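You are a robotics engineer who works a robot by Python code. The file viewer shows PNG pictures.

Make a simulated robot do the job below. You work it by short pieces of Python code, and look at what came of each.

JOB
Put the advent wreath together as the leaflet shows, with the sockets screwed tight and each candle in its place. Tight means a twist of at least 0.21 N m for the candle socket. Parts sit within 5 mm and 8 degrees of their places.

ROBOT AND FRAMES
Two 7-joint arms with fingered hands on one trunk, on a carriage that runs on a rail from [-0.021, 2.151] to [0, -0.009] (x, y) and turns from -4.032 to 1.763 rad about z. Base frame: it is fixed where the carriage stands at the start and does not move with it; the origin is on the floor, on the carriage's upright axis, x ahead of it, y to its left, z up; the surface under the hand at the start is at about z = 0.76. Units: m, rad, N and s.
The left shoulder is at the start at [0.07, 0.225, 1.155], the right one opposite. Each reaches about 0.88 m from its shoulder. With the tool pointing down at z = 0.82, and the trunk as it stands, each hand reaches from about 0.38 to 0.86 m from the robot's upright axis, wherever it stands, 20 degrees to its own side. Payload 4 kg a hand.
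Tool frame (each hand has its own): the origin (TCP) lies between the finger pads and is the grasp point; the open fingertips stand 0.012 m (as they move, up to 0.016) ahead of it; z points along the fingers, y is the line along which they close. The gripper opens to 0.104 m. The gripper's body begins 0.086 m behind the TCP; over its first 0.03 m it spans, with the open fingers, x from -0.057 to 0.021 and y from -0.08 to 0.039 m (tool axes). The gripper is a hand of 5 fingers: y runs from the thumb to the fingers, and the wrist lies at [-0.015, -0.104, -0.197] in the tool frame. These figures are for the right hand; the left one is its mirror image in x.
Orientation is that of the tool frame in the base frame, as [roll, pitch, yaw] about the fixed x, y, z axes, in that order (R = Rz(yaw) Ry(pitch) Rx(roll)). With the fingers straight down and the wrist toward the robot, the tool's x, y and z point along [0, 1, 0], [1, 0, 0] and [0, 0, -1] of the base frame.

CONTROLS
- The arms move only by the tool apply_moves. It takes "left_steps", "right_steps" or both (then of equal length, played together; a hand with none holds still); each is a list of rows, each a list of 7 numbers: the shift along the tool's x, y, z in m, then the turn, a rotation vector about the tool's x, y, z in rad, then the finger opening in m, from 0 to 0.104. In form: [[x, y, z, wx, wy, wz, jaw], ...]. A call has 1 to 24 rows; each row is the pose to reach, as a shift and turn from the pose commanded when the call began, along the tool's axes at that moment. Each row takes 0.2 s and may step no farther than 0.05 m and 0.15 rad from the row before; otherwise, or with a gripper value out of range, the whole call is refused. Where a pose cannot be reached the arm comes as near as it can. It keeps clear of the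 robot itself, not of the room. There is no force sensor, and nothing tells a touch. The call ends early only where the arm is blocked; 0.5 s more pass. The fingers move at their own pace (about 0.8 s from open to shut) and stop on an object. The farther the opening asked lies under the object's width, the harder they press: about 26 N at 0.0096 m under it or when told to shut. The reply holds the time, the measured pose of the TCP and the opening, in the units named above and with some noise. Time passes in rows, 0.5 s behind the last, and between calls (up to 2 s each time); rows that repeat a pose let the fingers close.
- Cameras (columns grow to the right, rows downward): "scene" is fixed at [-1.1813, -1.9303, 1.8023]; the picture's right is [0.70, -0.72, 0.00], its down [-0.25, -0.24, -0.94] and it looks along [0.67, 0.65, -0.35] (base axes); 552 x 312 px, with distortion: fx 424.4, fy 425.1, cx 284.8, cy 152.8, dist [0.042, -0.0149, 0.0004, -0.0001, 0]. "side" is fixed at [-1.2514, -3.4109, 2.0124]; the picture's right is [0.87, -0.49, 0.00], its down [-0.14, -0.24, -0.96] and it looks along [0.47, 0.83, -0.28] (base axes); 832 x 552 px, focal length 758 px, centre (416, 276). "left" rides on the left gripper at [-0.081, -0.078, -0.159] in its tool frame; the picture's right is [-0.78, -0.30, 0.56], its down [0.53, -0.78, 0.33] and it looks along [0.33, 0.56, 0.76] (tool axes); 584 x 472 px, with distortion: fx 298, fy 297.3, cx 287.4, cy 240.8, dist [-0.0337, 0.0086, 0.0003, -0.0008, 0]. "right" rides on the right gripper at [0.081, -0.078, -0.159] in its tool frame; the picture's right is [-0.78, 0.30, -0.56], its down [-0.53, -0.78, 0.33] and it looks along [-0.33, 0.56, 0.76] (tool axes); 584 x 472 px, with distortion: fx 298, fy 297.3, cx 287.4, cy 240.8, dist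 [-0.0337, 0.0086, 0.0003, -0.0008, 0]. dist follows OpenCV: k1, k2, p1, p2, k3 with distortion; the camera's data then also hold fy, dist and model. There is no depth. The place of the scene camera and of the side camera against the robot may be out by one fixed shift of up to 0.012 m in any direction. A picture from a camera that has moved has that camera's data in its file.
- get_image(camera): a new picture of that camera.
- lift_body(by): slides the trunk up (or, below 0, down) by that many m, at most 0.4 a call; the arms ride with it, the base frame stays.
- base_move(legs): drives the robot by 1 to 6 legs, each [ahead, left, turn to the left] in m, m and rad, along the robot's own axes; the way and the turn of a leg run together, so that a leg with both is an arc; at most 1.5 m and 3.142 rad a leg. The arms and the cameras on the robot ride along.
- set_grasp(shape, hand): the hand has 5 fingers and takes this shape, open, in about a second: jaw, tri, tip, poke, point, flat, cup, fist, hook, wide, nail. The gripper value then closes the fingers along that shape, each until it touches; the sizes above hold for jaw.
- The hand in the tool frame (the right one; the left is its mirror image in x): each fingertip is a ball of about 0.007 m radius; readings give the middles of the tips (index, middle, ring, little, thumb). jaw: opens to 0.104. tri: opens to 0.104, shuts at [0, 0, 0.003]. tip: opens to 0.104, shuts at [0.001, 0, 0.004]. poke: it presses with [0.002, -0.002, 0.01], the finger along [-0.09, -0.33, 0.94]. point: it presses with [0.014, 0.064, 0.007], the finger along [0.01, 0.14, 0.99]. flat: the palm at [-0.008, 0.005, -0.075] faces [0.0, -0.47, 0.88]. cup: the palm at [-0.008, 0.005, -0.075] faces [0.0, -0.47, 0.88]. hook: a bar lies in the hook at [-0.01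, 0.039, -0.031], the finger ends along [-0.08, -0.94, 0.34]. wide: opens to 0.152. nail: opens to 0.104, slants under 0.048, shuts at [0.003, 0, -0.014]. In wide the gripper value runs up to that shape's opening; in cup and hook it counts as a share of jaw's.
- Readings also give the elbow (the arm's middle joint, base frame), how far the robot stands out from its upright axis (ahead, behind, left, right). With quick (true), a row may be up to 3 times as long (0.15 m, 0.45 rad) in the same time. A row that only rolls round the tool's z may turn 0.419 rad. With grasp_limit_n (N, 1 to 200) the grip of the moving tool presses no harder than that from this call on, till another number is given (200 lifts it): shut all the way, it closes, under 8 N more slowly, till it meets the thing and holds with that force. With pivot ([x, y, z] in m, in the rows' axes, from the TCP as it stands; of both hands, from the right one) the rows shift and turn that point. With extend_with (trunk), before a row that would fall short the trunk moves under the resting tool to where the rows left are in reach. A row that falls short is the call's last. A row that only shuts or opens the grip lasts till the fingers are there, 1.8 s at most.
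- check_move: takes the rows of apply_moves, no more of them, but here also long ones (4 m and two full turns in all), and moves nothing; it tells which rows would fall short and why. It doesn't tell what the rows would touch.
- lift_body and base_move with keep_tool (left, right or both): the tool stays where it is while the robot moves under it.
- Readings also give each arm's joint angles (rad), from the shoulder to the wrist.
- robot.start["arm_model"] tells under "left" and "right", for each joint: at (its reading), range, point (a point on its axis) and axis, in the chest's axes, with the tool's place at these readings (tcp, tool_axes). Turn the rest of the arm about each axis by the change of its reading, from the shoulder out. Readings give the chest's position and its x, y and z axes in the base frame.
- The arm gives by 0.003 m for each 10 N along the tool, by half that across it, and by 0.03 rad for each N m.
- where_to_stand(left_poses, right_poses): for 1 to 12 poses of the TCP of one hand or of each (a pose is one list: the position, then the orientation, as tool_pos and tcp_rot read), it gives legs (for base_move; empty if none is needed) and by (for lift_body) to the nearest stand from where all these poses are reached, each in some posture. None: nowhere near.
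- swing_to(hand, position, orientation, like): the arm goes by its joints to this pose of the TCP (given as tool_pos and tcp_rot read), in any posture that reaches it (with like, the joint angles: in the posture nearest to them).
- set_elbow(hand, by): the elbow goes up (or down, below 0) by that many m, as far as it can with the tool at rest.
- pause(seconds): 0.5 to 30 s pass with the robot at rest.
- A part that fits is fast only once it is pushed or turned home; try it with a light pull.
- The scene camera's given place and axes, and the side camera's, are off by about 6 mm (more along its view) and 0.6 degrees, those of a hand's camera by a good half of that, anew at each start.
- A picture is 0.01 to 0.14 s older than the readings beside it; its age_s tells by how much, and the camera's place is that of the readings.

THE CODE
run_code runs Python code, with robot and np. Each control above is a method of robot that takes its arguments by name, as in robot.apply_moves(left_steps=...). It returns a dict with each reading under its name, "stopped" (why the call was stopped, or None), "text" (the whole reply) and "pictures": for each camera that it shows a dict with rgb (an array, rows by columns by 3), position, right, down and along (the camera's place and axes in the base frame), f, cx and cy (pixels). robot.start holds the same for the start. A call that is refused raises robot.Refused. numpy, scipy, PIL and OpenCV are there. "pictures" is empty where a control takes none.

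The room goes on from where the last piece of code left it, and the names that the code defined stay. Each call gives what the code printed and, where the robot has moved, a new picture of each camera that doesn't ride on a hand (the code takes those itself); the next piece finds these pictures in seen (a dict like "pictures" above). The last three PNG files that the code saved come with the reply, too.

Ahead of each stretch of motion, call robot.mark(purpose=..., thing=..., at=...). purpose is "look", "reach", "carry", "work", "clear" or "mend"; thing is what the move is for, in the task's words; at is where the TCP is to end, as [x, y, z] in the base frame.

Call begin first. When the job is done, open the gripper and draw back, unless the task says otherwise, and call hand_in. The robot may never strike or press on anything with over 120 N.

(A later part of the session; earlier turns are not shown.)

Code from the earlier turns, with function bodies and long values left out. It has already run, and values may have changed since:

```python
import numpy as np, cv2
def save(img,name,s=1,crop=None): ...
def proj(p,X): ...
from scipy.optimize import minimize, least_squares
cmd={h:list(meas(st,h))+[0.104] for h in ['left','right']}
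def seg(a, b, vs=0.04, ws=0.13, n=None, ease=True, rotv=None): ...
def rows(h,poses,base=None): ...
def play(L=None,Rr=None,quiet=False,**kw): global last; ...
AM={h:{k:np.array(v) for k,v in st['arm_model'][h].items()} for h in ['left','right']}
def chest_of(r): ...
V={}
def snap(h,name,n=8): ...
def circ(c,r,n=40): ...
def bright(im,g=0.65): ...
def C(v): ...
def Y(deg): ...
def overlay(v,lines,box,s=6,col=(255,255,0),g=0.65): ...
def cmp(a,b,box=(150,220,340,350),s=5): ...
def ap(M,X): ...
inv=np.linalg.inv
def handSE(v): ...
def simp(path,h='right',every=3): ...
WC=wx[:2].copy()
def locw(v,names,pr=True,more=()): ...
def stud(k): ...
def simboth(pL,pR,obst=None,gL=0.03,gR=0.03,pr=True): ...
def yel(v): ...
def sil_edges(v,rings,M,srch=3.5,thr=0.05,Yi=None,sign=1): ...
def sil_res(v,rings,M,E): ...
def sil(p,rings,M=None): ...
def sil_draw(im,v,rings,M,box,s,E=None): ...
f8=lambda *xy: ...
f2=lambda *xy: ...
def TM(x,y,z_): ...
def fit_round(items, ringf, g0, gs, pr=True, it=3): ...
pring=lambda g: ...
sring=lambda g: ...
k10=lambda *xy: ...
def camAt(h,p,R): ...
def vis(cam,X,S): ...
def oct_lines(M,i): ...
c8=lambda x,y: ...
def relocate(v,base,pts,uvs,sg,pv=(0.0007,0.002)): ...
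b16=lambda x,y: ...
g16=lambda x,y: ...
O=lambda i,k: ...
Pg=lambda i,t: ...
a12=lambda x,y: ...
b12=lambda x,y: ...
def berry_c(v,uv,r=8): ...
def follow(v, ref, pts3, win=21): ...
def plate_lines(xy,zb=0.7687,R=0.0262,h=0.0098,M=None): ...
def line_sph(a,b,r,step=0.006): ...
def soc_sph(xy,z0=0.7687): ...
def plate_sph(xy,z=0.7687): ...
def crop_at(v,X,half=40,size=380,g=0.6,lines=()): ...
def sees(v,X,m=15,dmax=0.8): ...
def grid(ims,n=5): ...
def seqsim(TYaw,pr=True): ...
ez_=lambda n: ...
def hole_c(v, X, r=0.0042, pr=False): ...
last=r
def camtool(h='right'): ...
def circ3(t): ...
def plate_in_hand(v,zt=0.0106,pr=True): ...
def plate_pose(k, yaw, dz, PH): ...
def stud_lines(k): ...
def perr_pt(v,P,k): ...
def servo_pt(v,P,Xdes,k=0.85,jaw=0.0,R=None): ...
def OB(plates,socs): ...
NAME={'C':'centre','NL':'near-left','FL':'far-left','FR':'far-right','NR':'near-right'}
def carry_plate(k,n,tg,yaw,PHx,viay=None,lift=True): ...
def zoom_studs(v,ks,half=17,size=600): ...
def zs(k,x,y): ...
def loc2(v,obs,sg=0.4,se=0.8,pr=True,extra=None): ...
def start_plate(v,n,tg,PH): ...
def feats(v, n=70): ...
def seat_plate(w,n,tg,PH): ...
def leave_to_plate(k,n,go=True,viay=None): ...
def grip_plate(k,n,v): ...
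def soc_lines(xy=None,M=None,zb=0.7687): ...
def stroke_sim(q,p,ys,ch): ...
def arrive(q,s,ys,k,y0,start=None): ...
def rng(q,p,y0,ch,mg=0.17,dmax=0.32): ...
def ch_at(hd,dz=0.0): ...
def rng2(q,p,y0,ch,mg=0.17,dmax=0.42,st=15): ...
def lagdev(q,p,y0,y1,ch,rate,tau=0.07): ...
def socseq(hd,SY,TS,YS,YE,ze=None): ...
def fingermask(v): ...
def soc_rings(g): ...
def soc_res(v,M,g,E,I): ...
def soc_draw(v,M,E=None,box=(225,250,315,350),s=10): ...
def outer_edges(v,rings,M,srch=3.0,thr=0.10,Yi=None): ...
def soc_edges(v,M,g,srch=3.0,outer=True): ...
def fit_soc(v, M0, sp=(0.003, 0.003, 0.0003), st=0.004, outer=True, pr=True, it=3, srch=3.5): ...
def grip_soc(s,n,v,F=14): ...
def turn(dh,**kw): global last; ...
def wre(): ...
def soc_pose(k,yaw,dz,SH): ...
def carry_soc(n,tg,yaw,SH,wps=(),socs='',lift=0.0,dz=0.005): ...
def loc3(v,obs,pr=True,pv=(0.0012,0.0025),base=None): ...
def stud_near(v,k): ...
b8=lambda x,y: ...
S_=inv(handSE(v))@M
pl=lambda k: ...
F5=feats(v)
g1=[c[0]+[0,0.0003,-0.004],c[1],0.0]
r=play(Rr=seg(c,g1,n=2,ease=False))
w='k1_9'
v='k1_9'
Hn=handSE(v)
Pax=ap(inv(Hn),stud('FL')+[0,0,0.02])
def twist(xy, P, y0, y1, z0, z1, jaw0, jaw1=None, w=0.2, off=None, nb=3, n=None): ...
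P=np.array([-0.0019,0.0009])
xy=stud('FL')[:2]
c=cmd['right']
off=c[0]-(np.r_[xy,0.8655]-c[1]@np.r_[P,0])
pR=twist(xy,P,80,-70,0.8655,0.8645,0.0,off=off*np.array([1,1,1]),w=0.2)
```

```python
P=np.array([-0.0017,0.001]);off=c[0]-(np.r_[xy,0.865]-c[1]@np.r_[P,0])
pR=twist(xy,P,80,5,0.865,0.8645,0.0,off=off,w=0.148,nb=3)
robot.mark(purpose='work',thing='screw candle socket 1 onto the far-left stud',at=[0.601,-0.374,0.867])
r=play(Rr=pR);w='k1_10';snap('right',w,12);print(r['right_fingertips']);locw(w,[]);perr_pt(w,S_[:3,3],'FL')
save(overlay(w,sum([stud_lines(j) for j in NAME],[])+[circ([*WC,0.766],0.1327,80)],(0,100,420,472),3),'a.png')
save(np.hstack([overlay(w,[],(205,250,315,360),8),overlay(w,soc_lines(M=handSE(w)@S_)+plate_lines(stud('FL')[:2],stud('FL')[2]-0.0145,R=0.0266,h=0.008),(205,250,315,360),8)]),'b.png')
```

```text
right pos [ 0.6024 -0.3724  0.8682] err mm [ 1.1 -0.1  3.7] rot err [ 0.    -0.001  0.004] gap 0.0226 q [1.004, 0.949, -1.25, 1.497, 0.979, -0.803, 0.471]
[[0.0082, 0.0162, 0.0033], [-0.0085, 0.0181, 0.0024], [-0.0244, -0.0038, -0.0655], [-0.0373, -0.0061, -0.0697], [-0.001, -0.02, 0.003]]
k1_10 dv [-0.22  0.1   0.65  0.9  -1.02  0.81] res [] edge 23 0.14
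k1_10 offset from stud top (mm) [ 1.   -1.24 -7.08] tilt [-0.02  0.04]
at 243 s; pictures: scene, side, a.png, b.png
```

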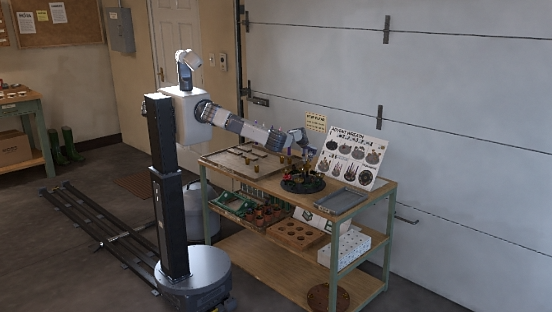

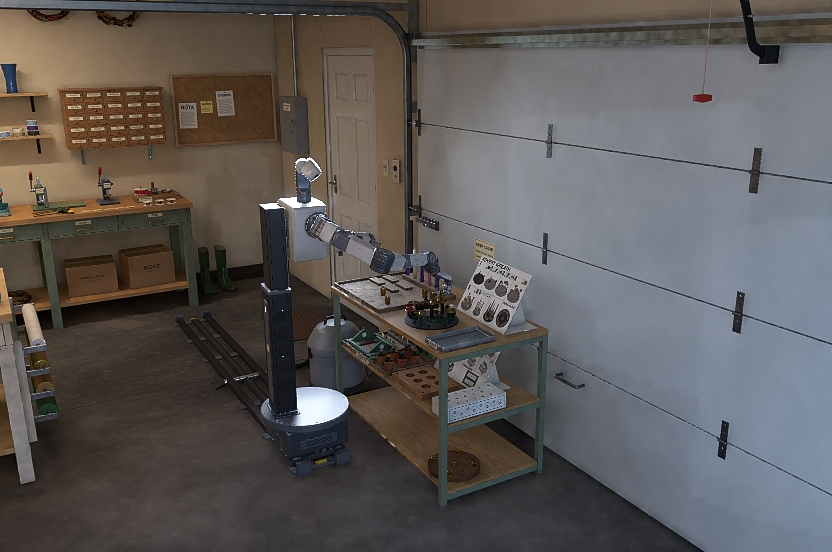

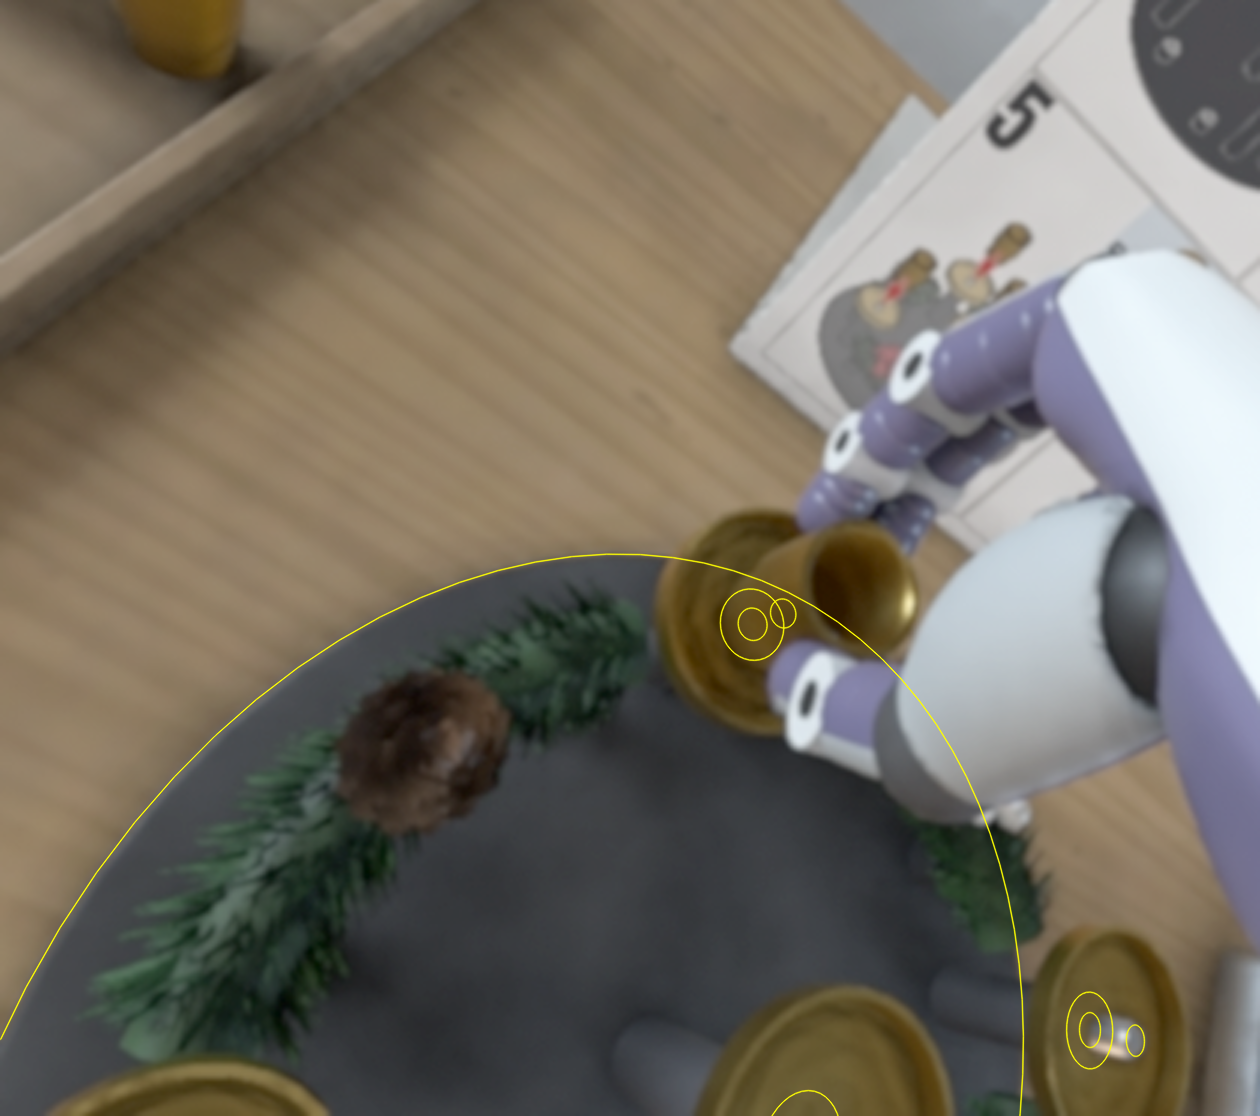

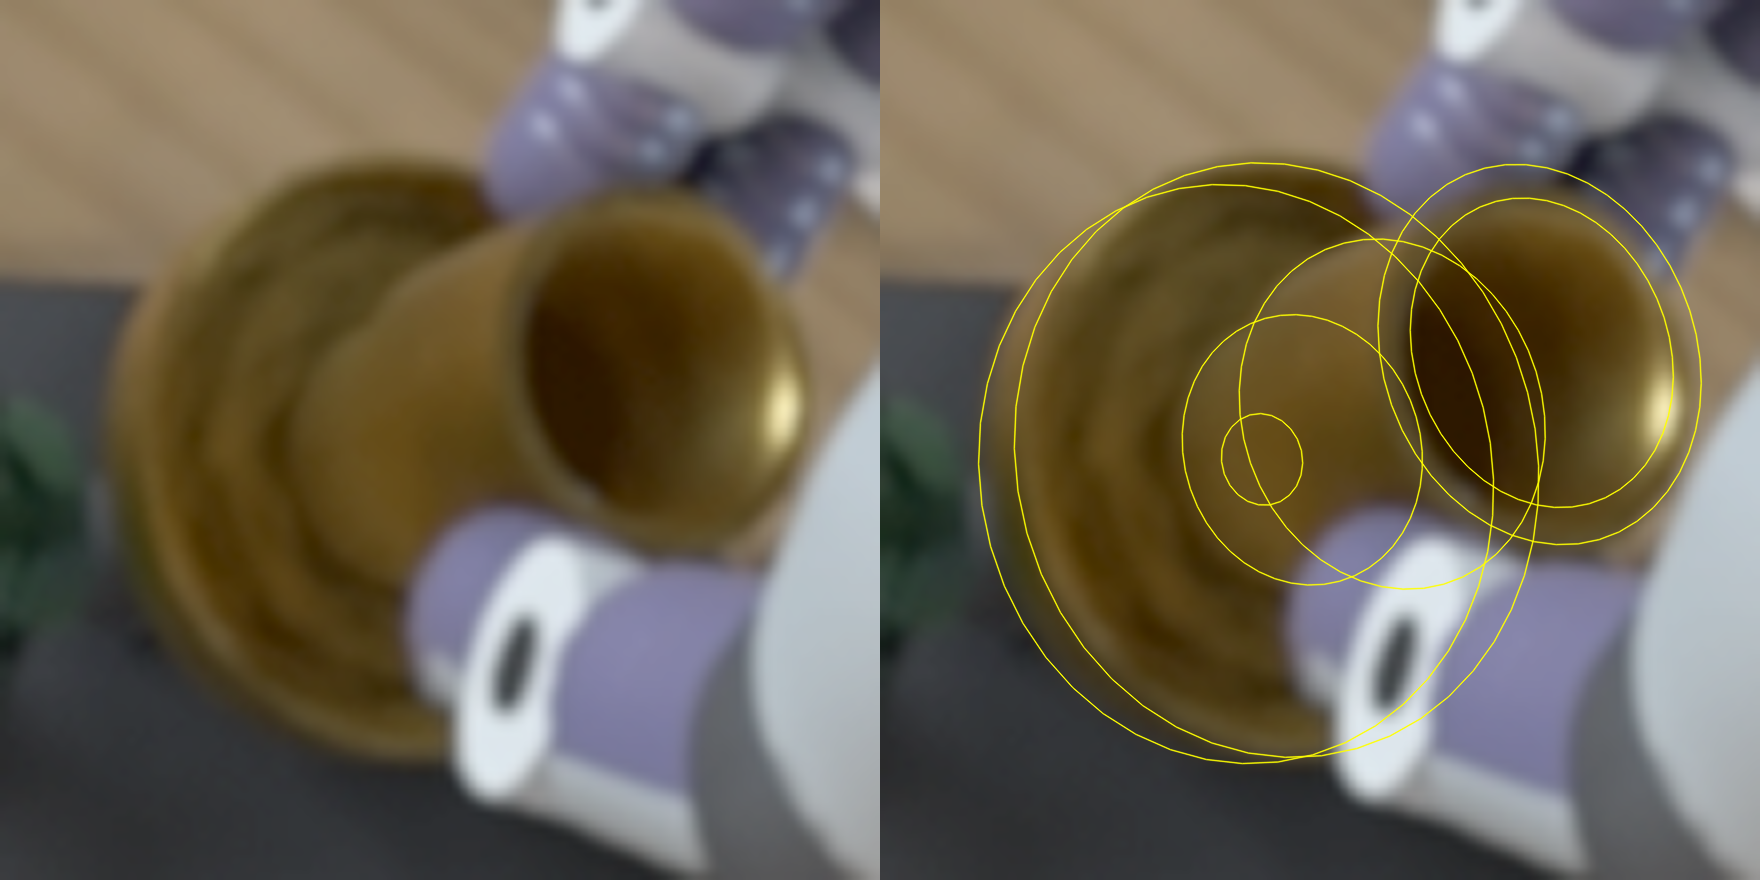

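```python
P=np.array([-0.0013,0.0003]);c=cmd['right'];off=c[0]-(np.r_[xy,0.8645]-c[1]@np.r_[P,0]);print(off)
pR=twist(xy,P,5,-72,0.8645,0.864,0.0,off=off,w=0.22,nb=3)
try: r=play(Rr=pR);print('0.22 ok')
except robot.Refused as e:
    print('refused',e);pR=twist(xy,P,5,-72,0.8645,0.864,0.0,off=off,w=0.148,nb=3);r=play(Rr=pR)
w='k1_11';snap('right',w,12);print(r['right_fingertips']);locw(w,[]);perr_pt(w,S_[:3,3],'FL')
save(overlay(w,sum([stud_lines(j) for j in NAME],[])+[circ([*WC,0.766],0.1327,80)],(0,0,584,472),2),'a.png')
save(np.hstack([overlay(w,[],(205,250,315,360),8),overlay(w,soc_lines(M=handSE(w)@S_)+plate_lines(stud('FL')[:2],stud('FL')[2]-0.0145,R=0.0266,h=0.008),(205,250,315,360),8)]),'b.png')
```

```text
[-0.0007  0.0003  0.    ]
right pos [ 0.6033 -0.3742  0.869 ] err mm [-0.3 -1.   5. ] rot err [-0.    -0.004  0.004] gap 0.0235 q [0.988, 0.611, -1.136, 1.354, 0.466, -1.684, 1.782]
0.22 ok
[[0.0082, 0.0162, 0.0033], [-0.0083, 0.0169, 0.0033], [-0.0244, -0.0038, -0.0655], [-0.0373, -0.0061, -0.0697], [-0.001, -0.02, 0.003]]
k1_11 dv [-0.19  1.15  2.1   0.12 -4.69  3.14] res [] edge 29 0.12
k1_11 offset from stud top (mm) [ 0.44 -2.65 -9.95] tilt [0.45 0.01]
at 245 s; pictures: scene, side, a.png, b.png
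```

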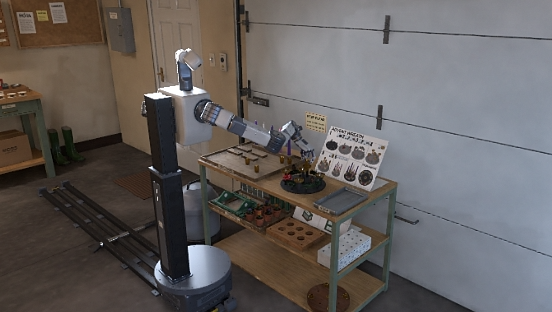

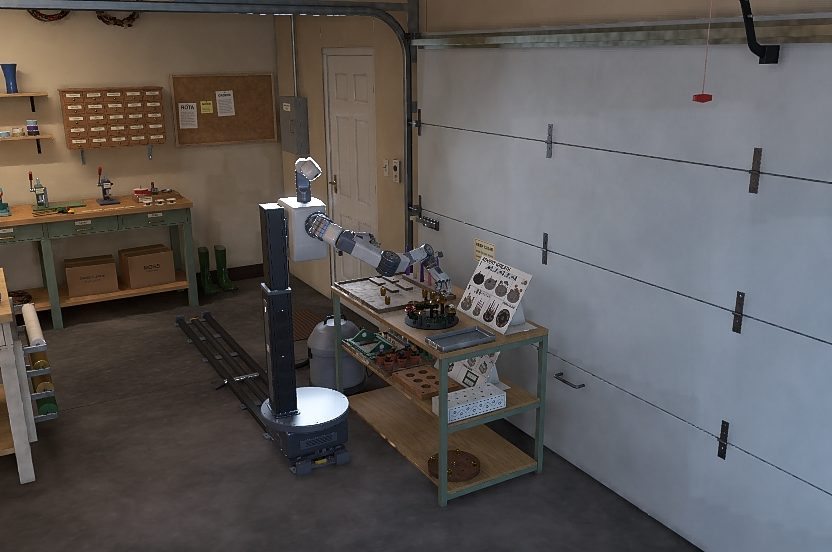

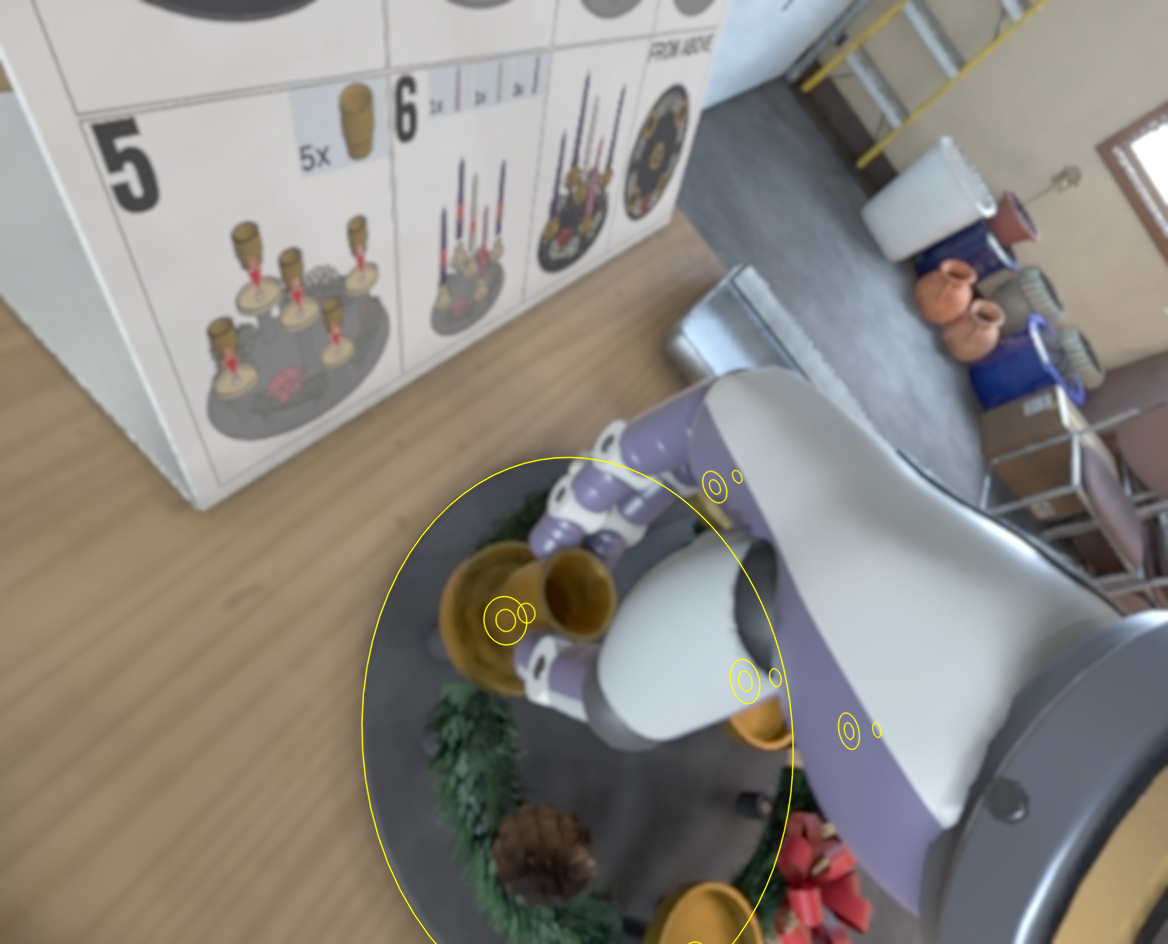

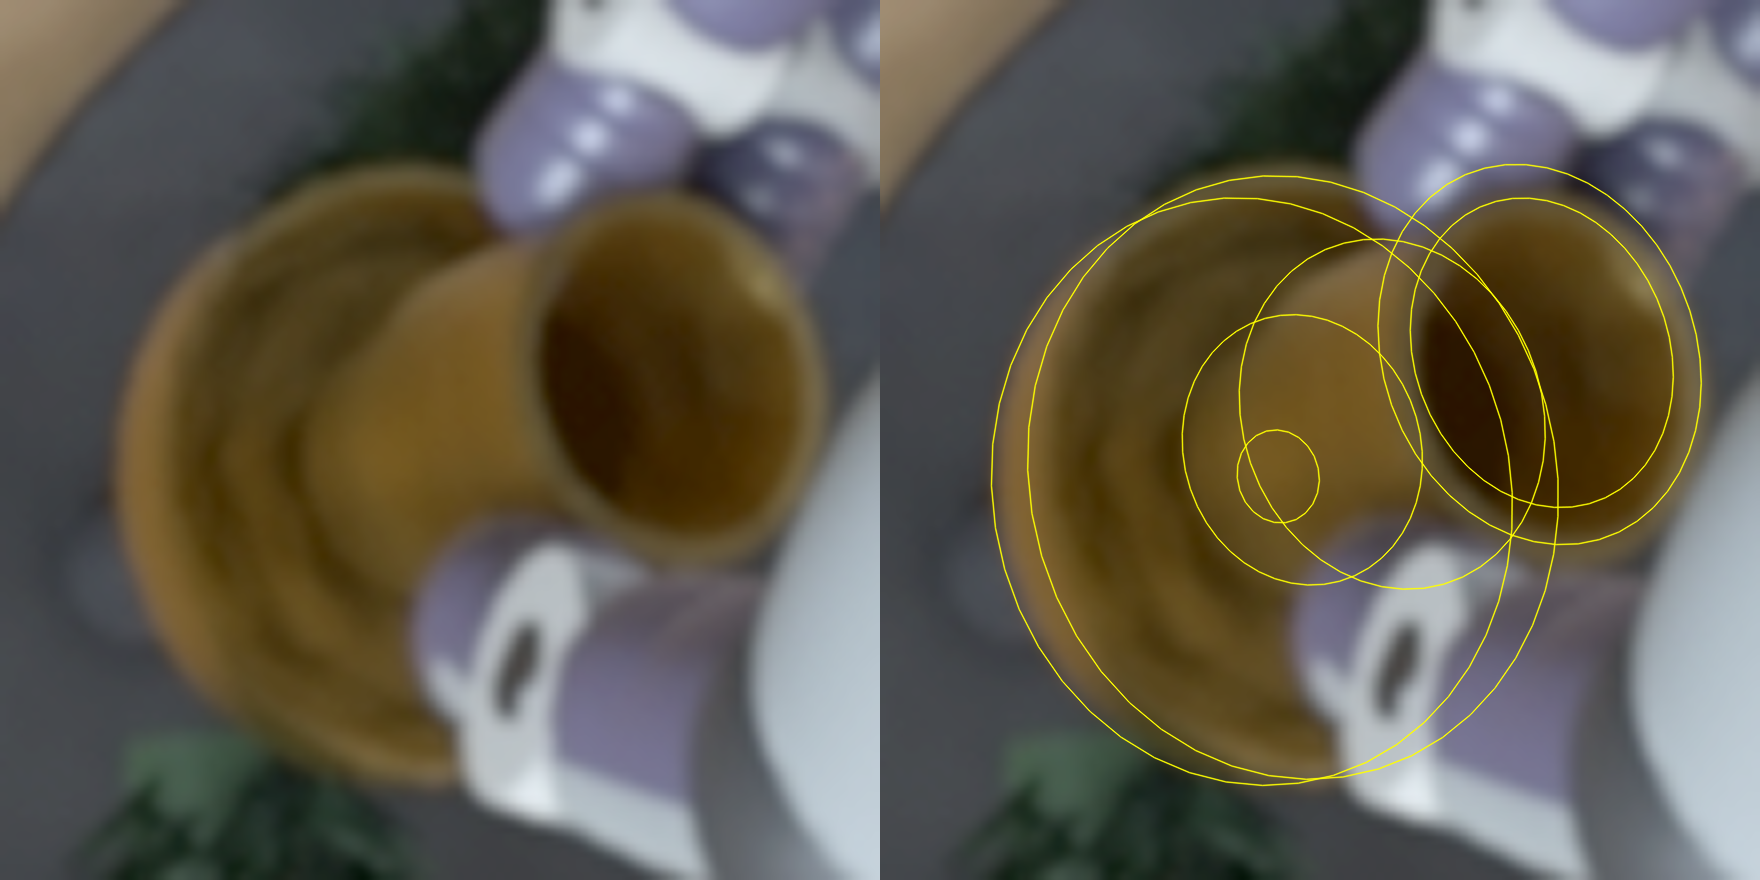

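```python
P=np.array([-0.0012,0.0002]);c=cmd['right']
o1=[np.r_[xy,0.8665]-c[1]@np.r_[P,0],c[1],0.044]
pR=[[ (c[0]+o1[0])/2,c[1],0.044]]+twist(xy,P,-72,80,0.8665,0.8665,0.044,w=0.36)
print(len(pR))
robot.mark(purpose='work',thing='regrip candle socket 1 for the next turn',at=[0.601,-0.374,0.8665])
r=play(Rr=pR);w='k1_12';snap('right',w,12);follow(w,'k1_9',F5);perr_pt(w,S_[:3,3],'FL')
save(cmp('k1_9',w,(205,230,335,360),6),'c.png')
```

```text
10
right pos [ 0.6038 -0.3773  0.8672] err mm [ 2.6 -3.4  0.7] rot err [ 0.004 -0.005 -0.003] gap 0.0438 q [1.129, 0.658, -1.155, 0.742, 1.901, -1.363, -1.576]
k1_12 n 24 d [ 0.86 -0.23 -0.96 -0.86  1.79 -0.18] med res 0.13
k1_12 offset from stud top (mm) [ 3.7  -3.01 -6.74] tilt [0.05 0.29]
at 248 s; pictures: scene, side, c.png
```

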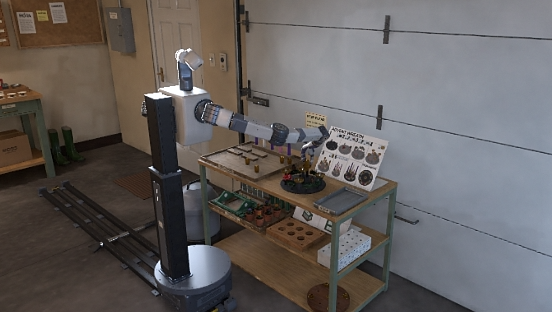

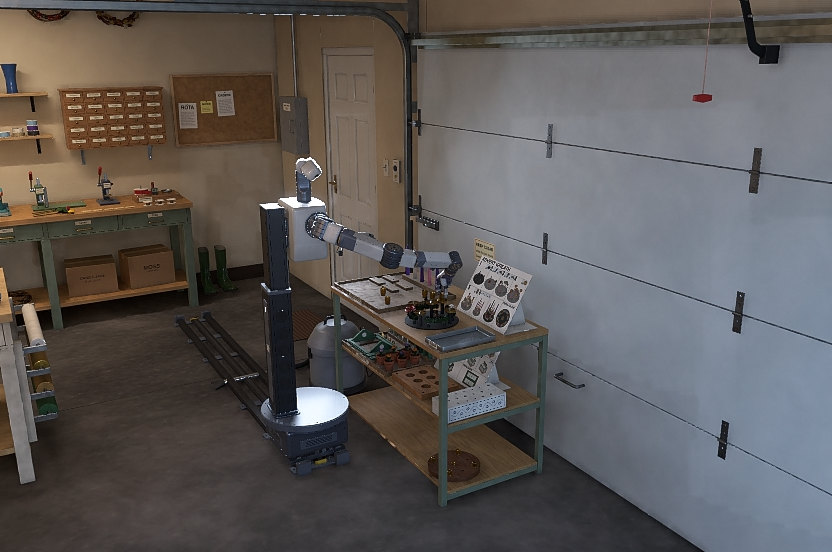

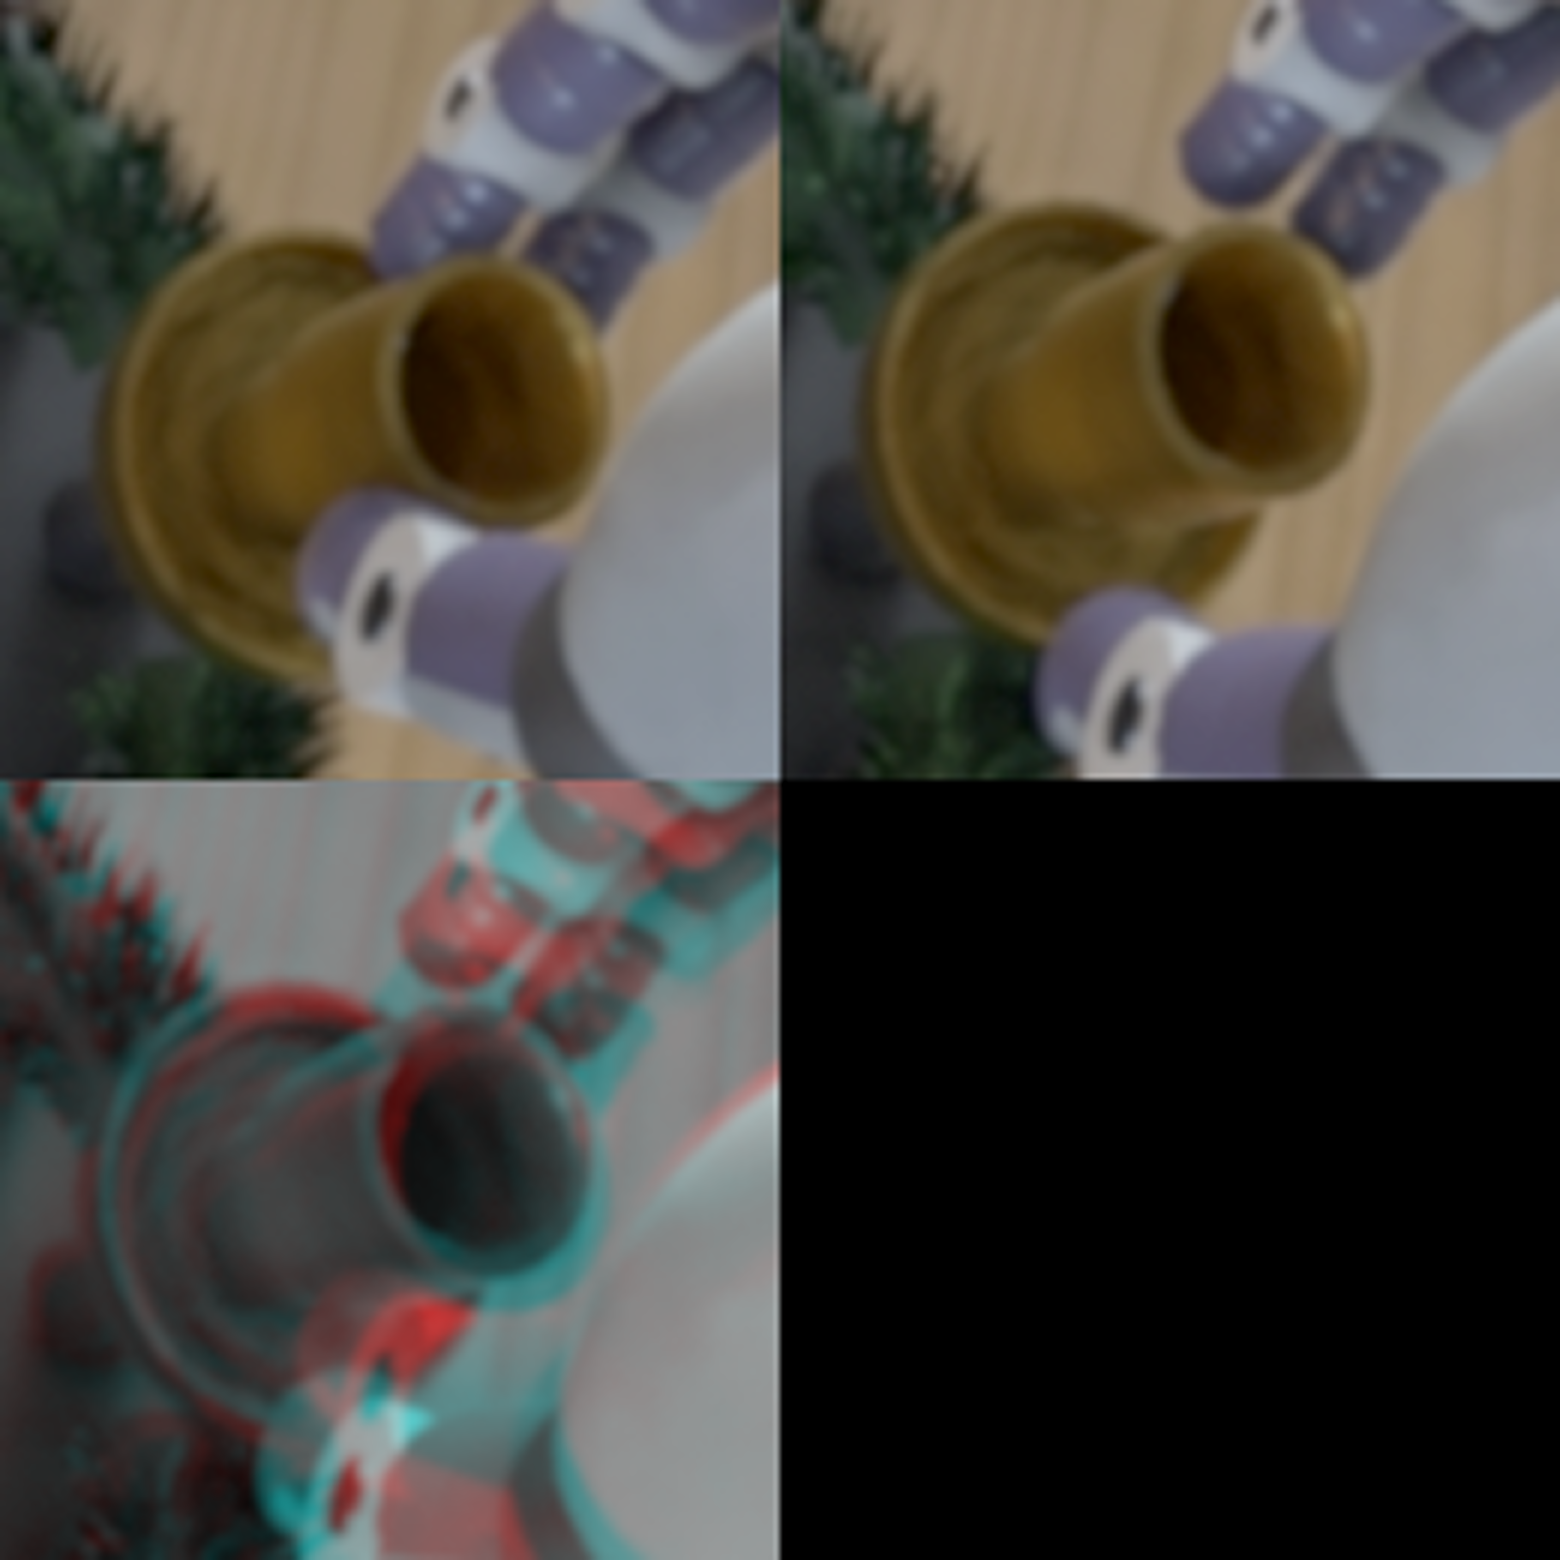

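```python
def trackm(ref,v,poly,g0):
    # translation of a masked patch from ref to v (gain/offset free)
    from scipy.ndimage import map_coordinates,gaussian_filter
    A=gaussian_filter(V[ref]['rgb'].astype(float).mean(2),0.6);B=gaussian_filter(V[v]['rgb'].astype(float).mean(2),0.6)
    m=np.zeros(A.shape,np.uint8);cv2.fillPoly(m,[np.round(poly).astype(np.int32)],1);yy,xx=np.nonzero(m);a=A[yy,xx];cx_,cy_=xx.mean(),yy.mean()
    def f(p):
        b=map_coordinates(B,[cy_+(yy-cy_)*(1+p[4])+p[1],cx_+(xx-cx_)*(1+p[4])+p[0]],order=1);return b*p[2]+p[3]-a
    o=least_squares(f,np.r_[g0,1,0,0],loss='soft_l1',f_scale=3,x_scale=[1,1,0.05,3,0.02],diff_step=None)
    return np.array([cx_,cy_]),o.x[:2],np.median(np.abs(o.fun)),o.x[4]
def zaxis(v,uv,xy,z0):
    o=least_squares(lambda z:proj(C(v),[xy[0],xy[1],z[0]])[0]-uv,[z0],x_scale=1e-3);return o.x[0],o.fun
def sink(ref,v,k,ztop):
    X=np.r_[stud(k)[:2],ztop];poly=proj(C(ref),circ(X,0.0132,40));u0=proj(C(ref),X)[0];g=proj(C(v),X)[0]-u0
    c0,d,res,sc=trackm(ref,v,poly,g);z,r_=zaxis(v,u0+d,X,ztop);print('sink %s->%s dz %.2f mm'%(ref,v,(z-ztop)*1e3),'off-line px',np.round(r_,2),'res %.1f scale %.3f'%(res,sc));return z
sink('k1_9','k1_12','FL',0.841-0.006+0.04)
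sink('k1_8','k1_12','FL',0.841-0.006+0.04)
sink('k1_8','k1_9','FL',0.841-0.006+0.04)
sink('k1_7','k1_8','FL',0.841-0.002+0.04)
w='k1_12'
M,E=fit_soc(w,TM(*stud('FL')[:2],0.834),st=0.001,sp=(0.0007,0.0007,0.003));print((M[:3,3]-stud('FL'))*1e3)
save(np.hstack([overlay(w,[],(205,250,315,360),8),soc_draw(w,M,E,(205,250,315,360),8)]),'b.png')
```

```text
sink k1_9->k1_12 dz -0.56 mm off-line px [0.03 0.07] res 0.8 scale -0.013
sink k1_8->k1_12 dz -0.48 mm off-line px [0.02 0.04] res 0.8 scale -0.016
sink k1_8->k1_9 dz 0.08 mm off-line px [-0.03 -0.09] res 0.4 scale -0.001
sink k1_7->k1_8 dz -3.74 mm off-line px [-0.52 -1.45] res 0.8 scale 0.002
k1_12 fit d [ 0.62  0.19 -1.09] tilt [-0.    0.01] n 23 23 med 0.27
[ 0.6082  0.1862 -8.0894]
at 248 s; pictures: b.png
```

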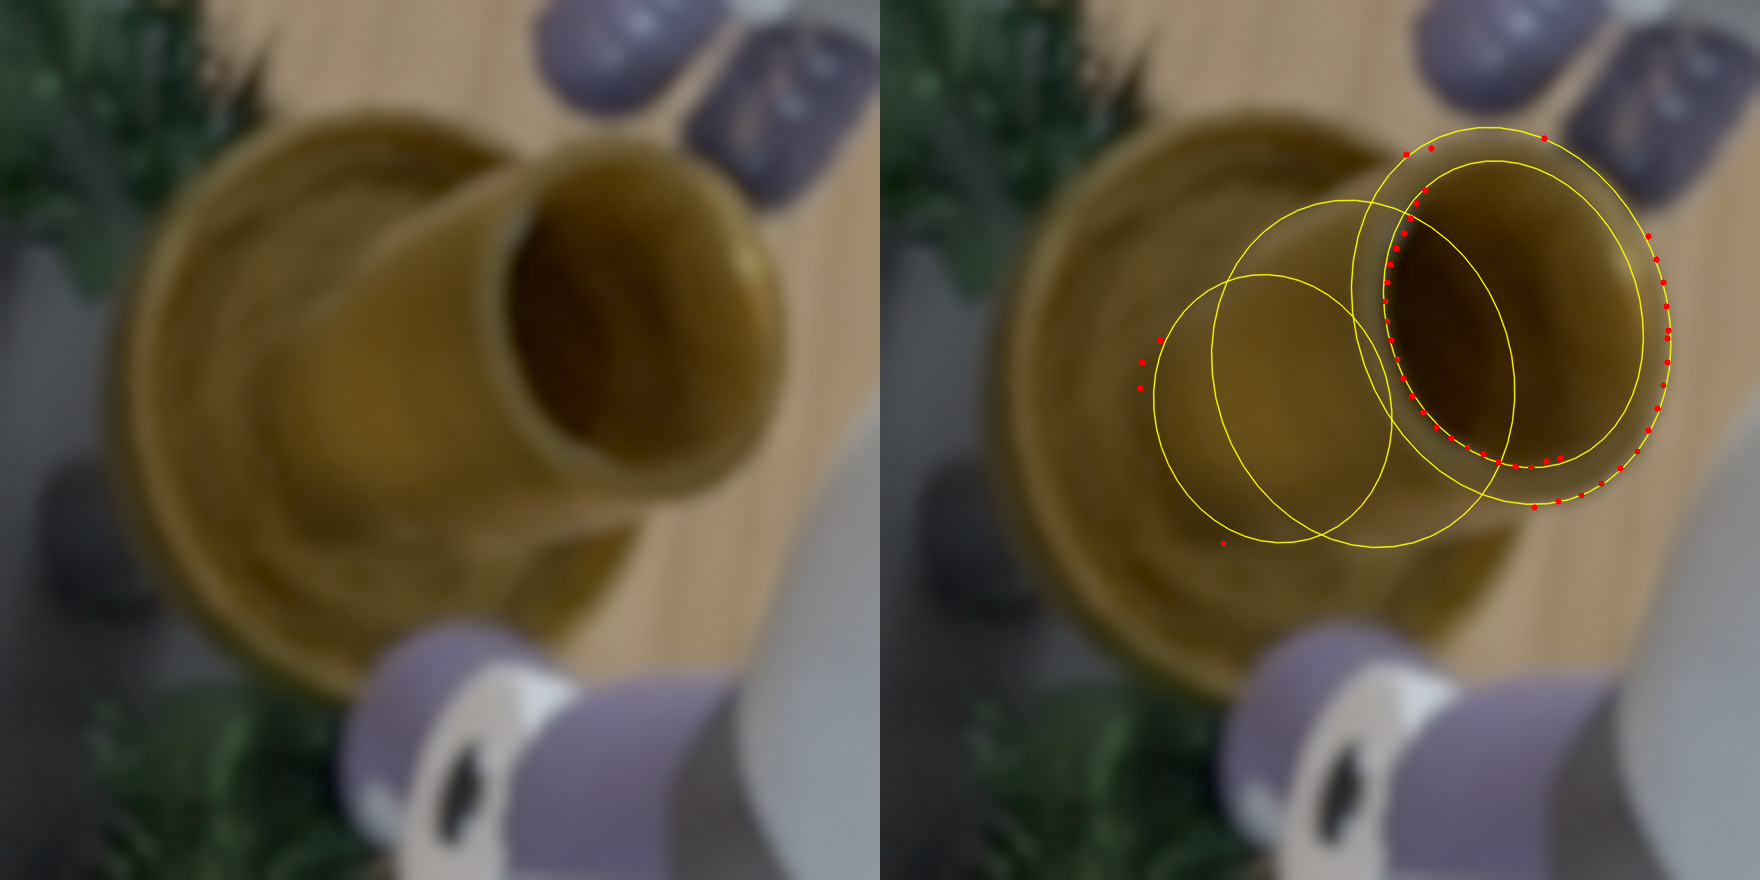

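```python
P=np.array([-0.0012,0.0002])
pR=twist(xy,P,80,-130,0.865,0.864,0.0,w=0.22)
o=simp(pR,every=1);simboth(None,pR,OB([],''))
print(robot.check_move(right_steps=rows('right',pR))['text']);print(AM['right']['range'].T)
q=np.array(last['right_joint angles']);chh=chest_of(last)
for rate in (0.15,0.22,0.3,0.36): print(rate,lagdev(q,np.r_[xy,0.865],80,-100,chh,rate))
```

```text
0 [ 1.1   0.71 -1.15  0.86  1.89 -1.27 -1.43] [ 0.27 -0.46  1.12] 0.0000 m 0.74
1 [ 1.06  0.79 -1.16  1.02  1.85 -1.1  -1.18] [ 0.25 -0.48  1.12] 0.0001 m 0.91
2 [ 1.04  0.86 -1.19  1.16  1.77 -0.94 -0.89] [ 0.23 -0.5   1.12] 0.0002 m 1.07
3 [ 1.04  0.91 -1.25  1.28  1.62 -0.8  -0.55] [ 0.22 -0.51  1.13] 0.0000 m 1.21
4 [ 1.06  0.95 -1.31  1.38  1.4  -0.71 -0.14] [ 0.21 -0.51  1.14] 0.0000 m 1.13
5 [ 1.06  0.96 -1.34  1.46  1.12 -0.72  0.3 ] [ 0.21 -0.52  1.14] 0.0000 m 1.05
6 [ 1.05  0.95 -1.33  1.52  0.89 -0.82  0.67] [ 0.21 -0.51  1.13] 0.0000 m 0.99
7 [ 1.03  0.92 -1.31  1.55  0.72 -0.96  0.96] [ 0.22 -0.51  1.13] 0.0002 m 0.96
8 [ 1.02  0.87 -1.29  1.56  0.62 -1.12  1.2 ] [ 0.23 -0.5   1.12] 0.0002 m 0.89
9 [ 1.02  0.81 -1.28  1.54  0.56 -1.28  1.39] [ 0.24 -0.48  1.11] 0.0001 m 0.73
10 [ 1.02  0.75 -1.26  1.49  0.53 -1.43  1.56] [ 0.25 -0.47  1.1 ] 0.0001 m 0.58
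11 [ 1.03  0.68 -1.24  1.43  0.52 -1.57  1.71] [ 0.27 -0.45  1.1 ] 0.0000 m 0.44
12 [ 1.03  0.61 -1.21  1.34  0.52 -1.69  1.85] [ 0.28 -0.43  1.09] 0.0000 m 0.32
13 [ 1.04  0.53 -1.18  1.22  0.53 -1.79  1.99] [ 0.3  -0.41  1.09] 0.0000 m 0.21
14 [ 1.06  0.46 -1.14  1.09  0.54 -1.88  2.11] [ 0.31 -0.39  1.09] 0.0000 m 0.13
15 [ 1.16  0.42 -1.3   0.94  0.74 -1.88  2.31] [ 0.33 -0.38  1.11] 0.0000 m 0.12
16 [ 1.23  0.35 -1.39  0.76  0.9  -1.89  2.45] [ 0.35 -0.36  1.13] 0.0000 m 0.12
17 [ 1.25  0.31 -1.42  0.66  0.97 -1.89  2.51] [ 0.35 -0.35  1.13] 0.0000 m 0.12
rows 18 arm-arm 0.340 (row 12) obst L 0.128 R 0.015 (row 17) ik err [0.0001 0.0002] marg [0.48 0.12] 
 qL [-0.22  1.21 -0.17  2.03 -0.17 -0.34 -0.04] qR [ 1.25  0.31 -1.42  0.66  0.97 -1.89  2.51] elbows [0.11 0.53 1.11] [ 0.35 -0.35  1.13]
every row is in reach
right fingertips at the last pose, as now bent (base frame): [[0.595, -0.403, 0.862], [0.581, -0.393, 0.862], [0.592, -0.355, 0.921], [0.584, -0.348, 0.928], [0.626, -0.354, 0.863]]
[[-1.1519 -0.4014 -2.5656  0.0349 -2.8623 -2.0071 -3.002 ]
 [ 2.9671  2.5656  2.5656  2.5133  2.8623  2.0071  3.002 ]]
0.15 (np.float64(0.5), np.float64(0.5))
0.22 (np.float64(1.1), np.float64(1.0))
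0.3 (np.float64(1.9), np.float64(1.7))
0.36 (np.float64(2.9), np.float64(2.4))
at 248 s; pictures: scene, side
```

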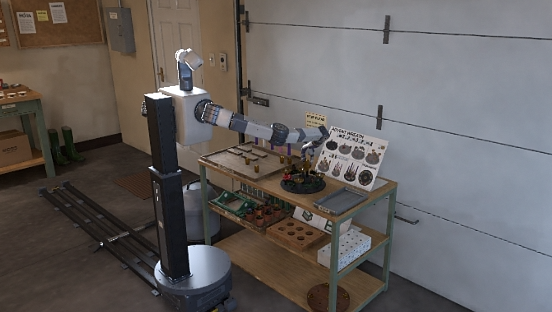

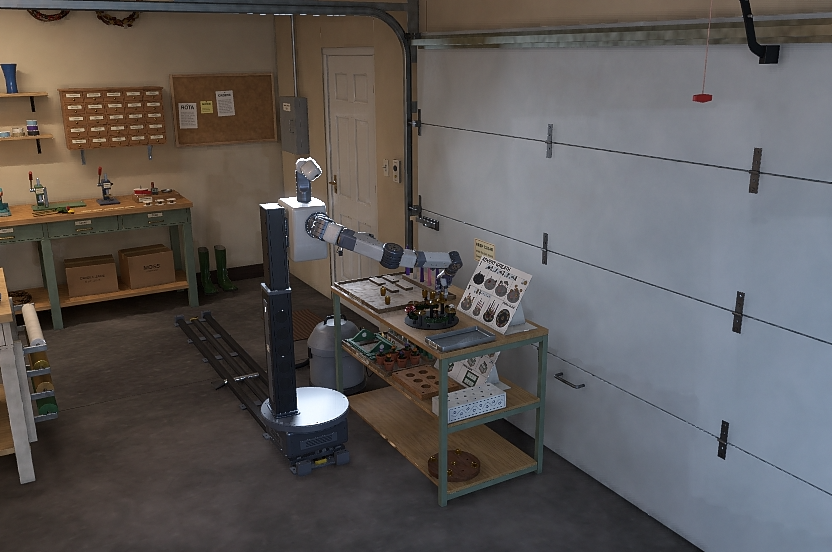

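```python
def cycle(n,k,y0,y1,ztop,ref,FF,name,F=14,P=np.array([-0.0012,0.0002]),back=True,boff=None,w=0.22,dzs=None):
    # hand stands open at yaw y0 round the socket; ref = localised view there
    xy=stud(k)[:2];c=cmd['right'];zc=ztop-0.0072;Hn=handSE(ref)
    g=np.r_[xy,zc]-c[1]@np.r_[P,0];e=Hn[:3,3]-c[0];p0=g-0.9*e
    dzs=0.00125*abs(y1-y0)/360 if dzs is None else dzs
    pR=[[p0,c[1],0.034],[p0,c[1],0.0]]+twist(xy,P,y0,y1,zc,zc-dzs,0.0,off=p0-g,w=w,nb=4)
    robot.mark(purpose='work',thing='screw candle socket %d down on the %s post'%(n,NAME[k]),at=np.r_[xy,zc].round(3).tolist())
    r=play(Rr=pR,grasp_limit_n=F);snap('right',name+'e',6);print(r['right_fingertips'][:2],r['right_fingertips'][4])
    if r['stopped'] or not back: return
    return swing_back(n,k,y1,y0,zc-dzs,ref,FF,name,P,-0.9*e if boff is None else boff)
def swing_back(n,k,y1,y0,zc,ref,FF,name,P,boff,opened=False):
    xy=stud(k)[:2];c=cmd['right']
    pB=twist(xy,P,y1,y0,zc,zc,0.044,w=0.36)
    for i in range(1,5): pB[-i][0]=pB[-i][0]+boff*(5-i)/4
    r=play(Rr=([] if opened else [[c[0]+[0,0,0.0002],c[1],0.044]])+pB);snap('right',name,12);follow(name,ref,FF)
    print('axis in hand',np.round(ap(inv(handSE(name)),np.r_[xy,zc])*1e3,2));return name
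ZT={'k1_12':0.841-0.0066+0.04}
cycle(1,'FL',80,-95,ZT['k1_12'],'k1_12',F5,'k1_13')
ZT['k1_13']=sink('k1_12','k1_13','FL',ZT['k1_12'])
save(cmp('k1_12','k1_13',(205,230,335,360),6),'c.png');save(np.hstack([bright(V['k1_13e']['rgb']),bright(V['k1_13']['rgb'])]),'a.png')
```

```text
right pos [ 0.6037 -0.3764  0.868 ] err mm [ 0.1 -2.6  1.4] rot err [ 0.001 -0.011  0.002] gap 0.0195 q [1.061, 0.497, -1.171, 1.145, 0.553, -1.838, 2.077]
[[0.0082, 0.0137, 0.0043], [-0.0092, 0.0157, 0.0035]] [-0.0024, -0.021, 0.0026]
right pos [ 0.6017 -0.3752  0.8678] err mm [ 2.8 -4.4  2.3] rot err [ 0.005 -0.005  0.006] gap 0.0427 q [1.147, 0.668, -1.211, 0.757, 1.944, -1.346, -1.58]
k1_13 n 24 d [-0.26  0.05  0.55  1.91 -0.57  0.38] med res 0.1
axis in hand [0.21 1.04 0.8 ]
sink k1_12->k1_13 dz -0.52 mm off-line px [-0.11 -0.29] res 0.9 scale 0.009
at 256 s; pictures: scene, side, c.png, a.png
```

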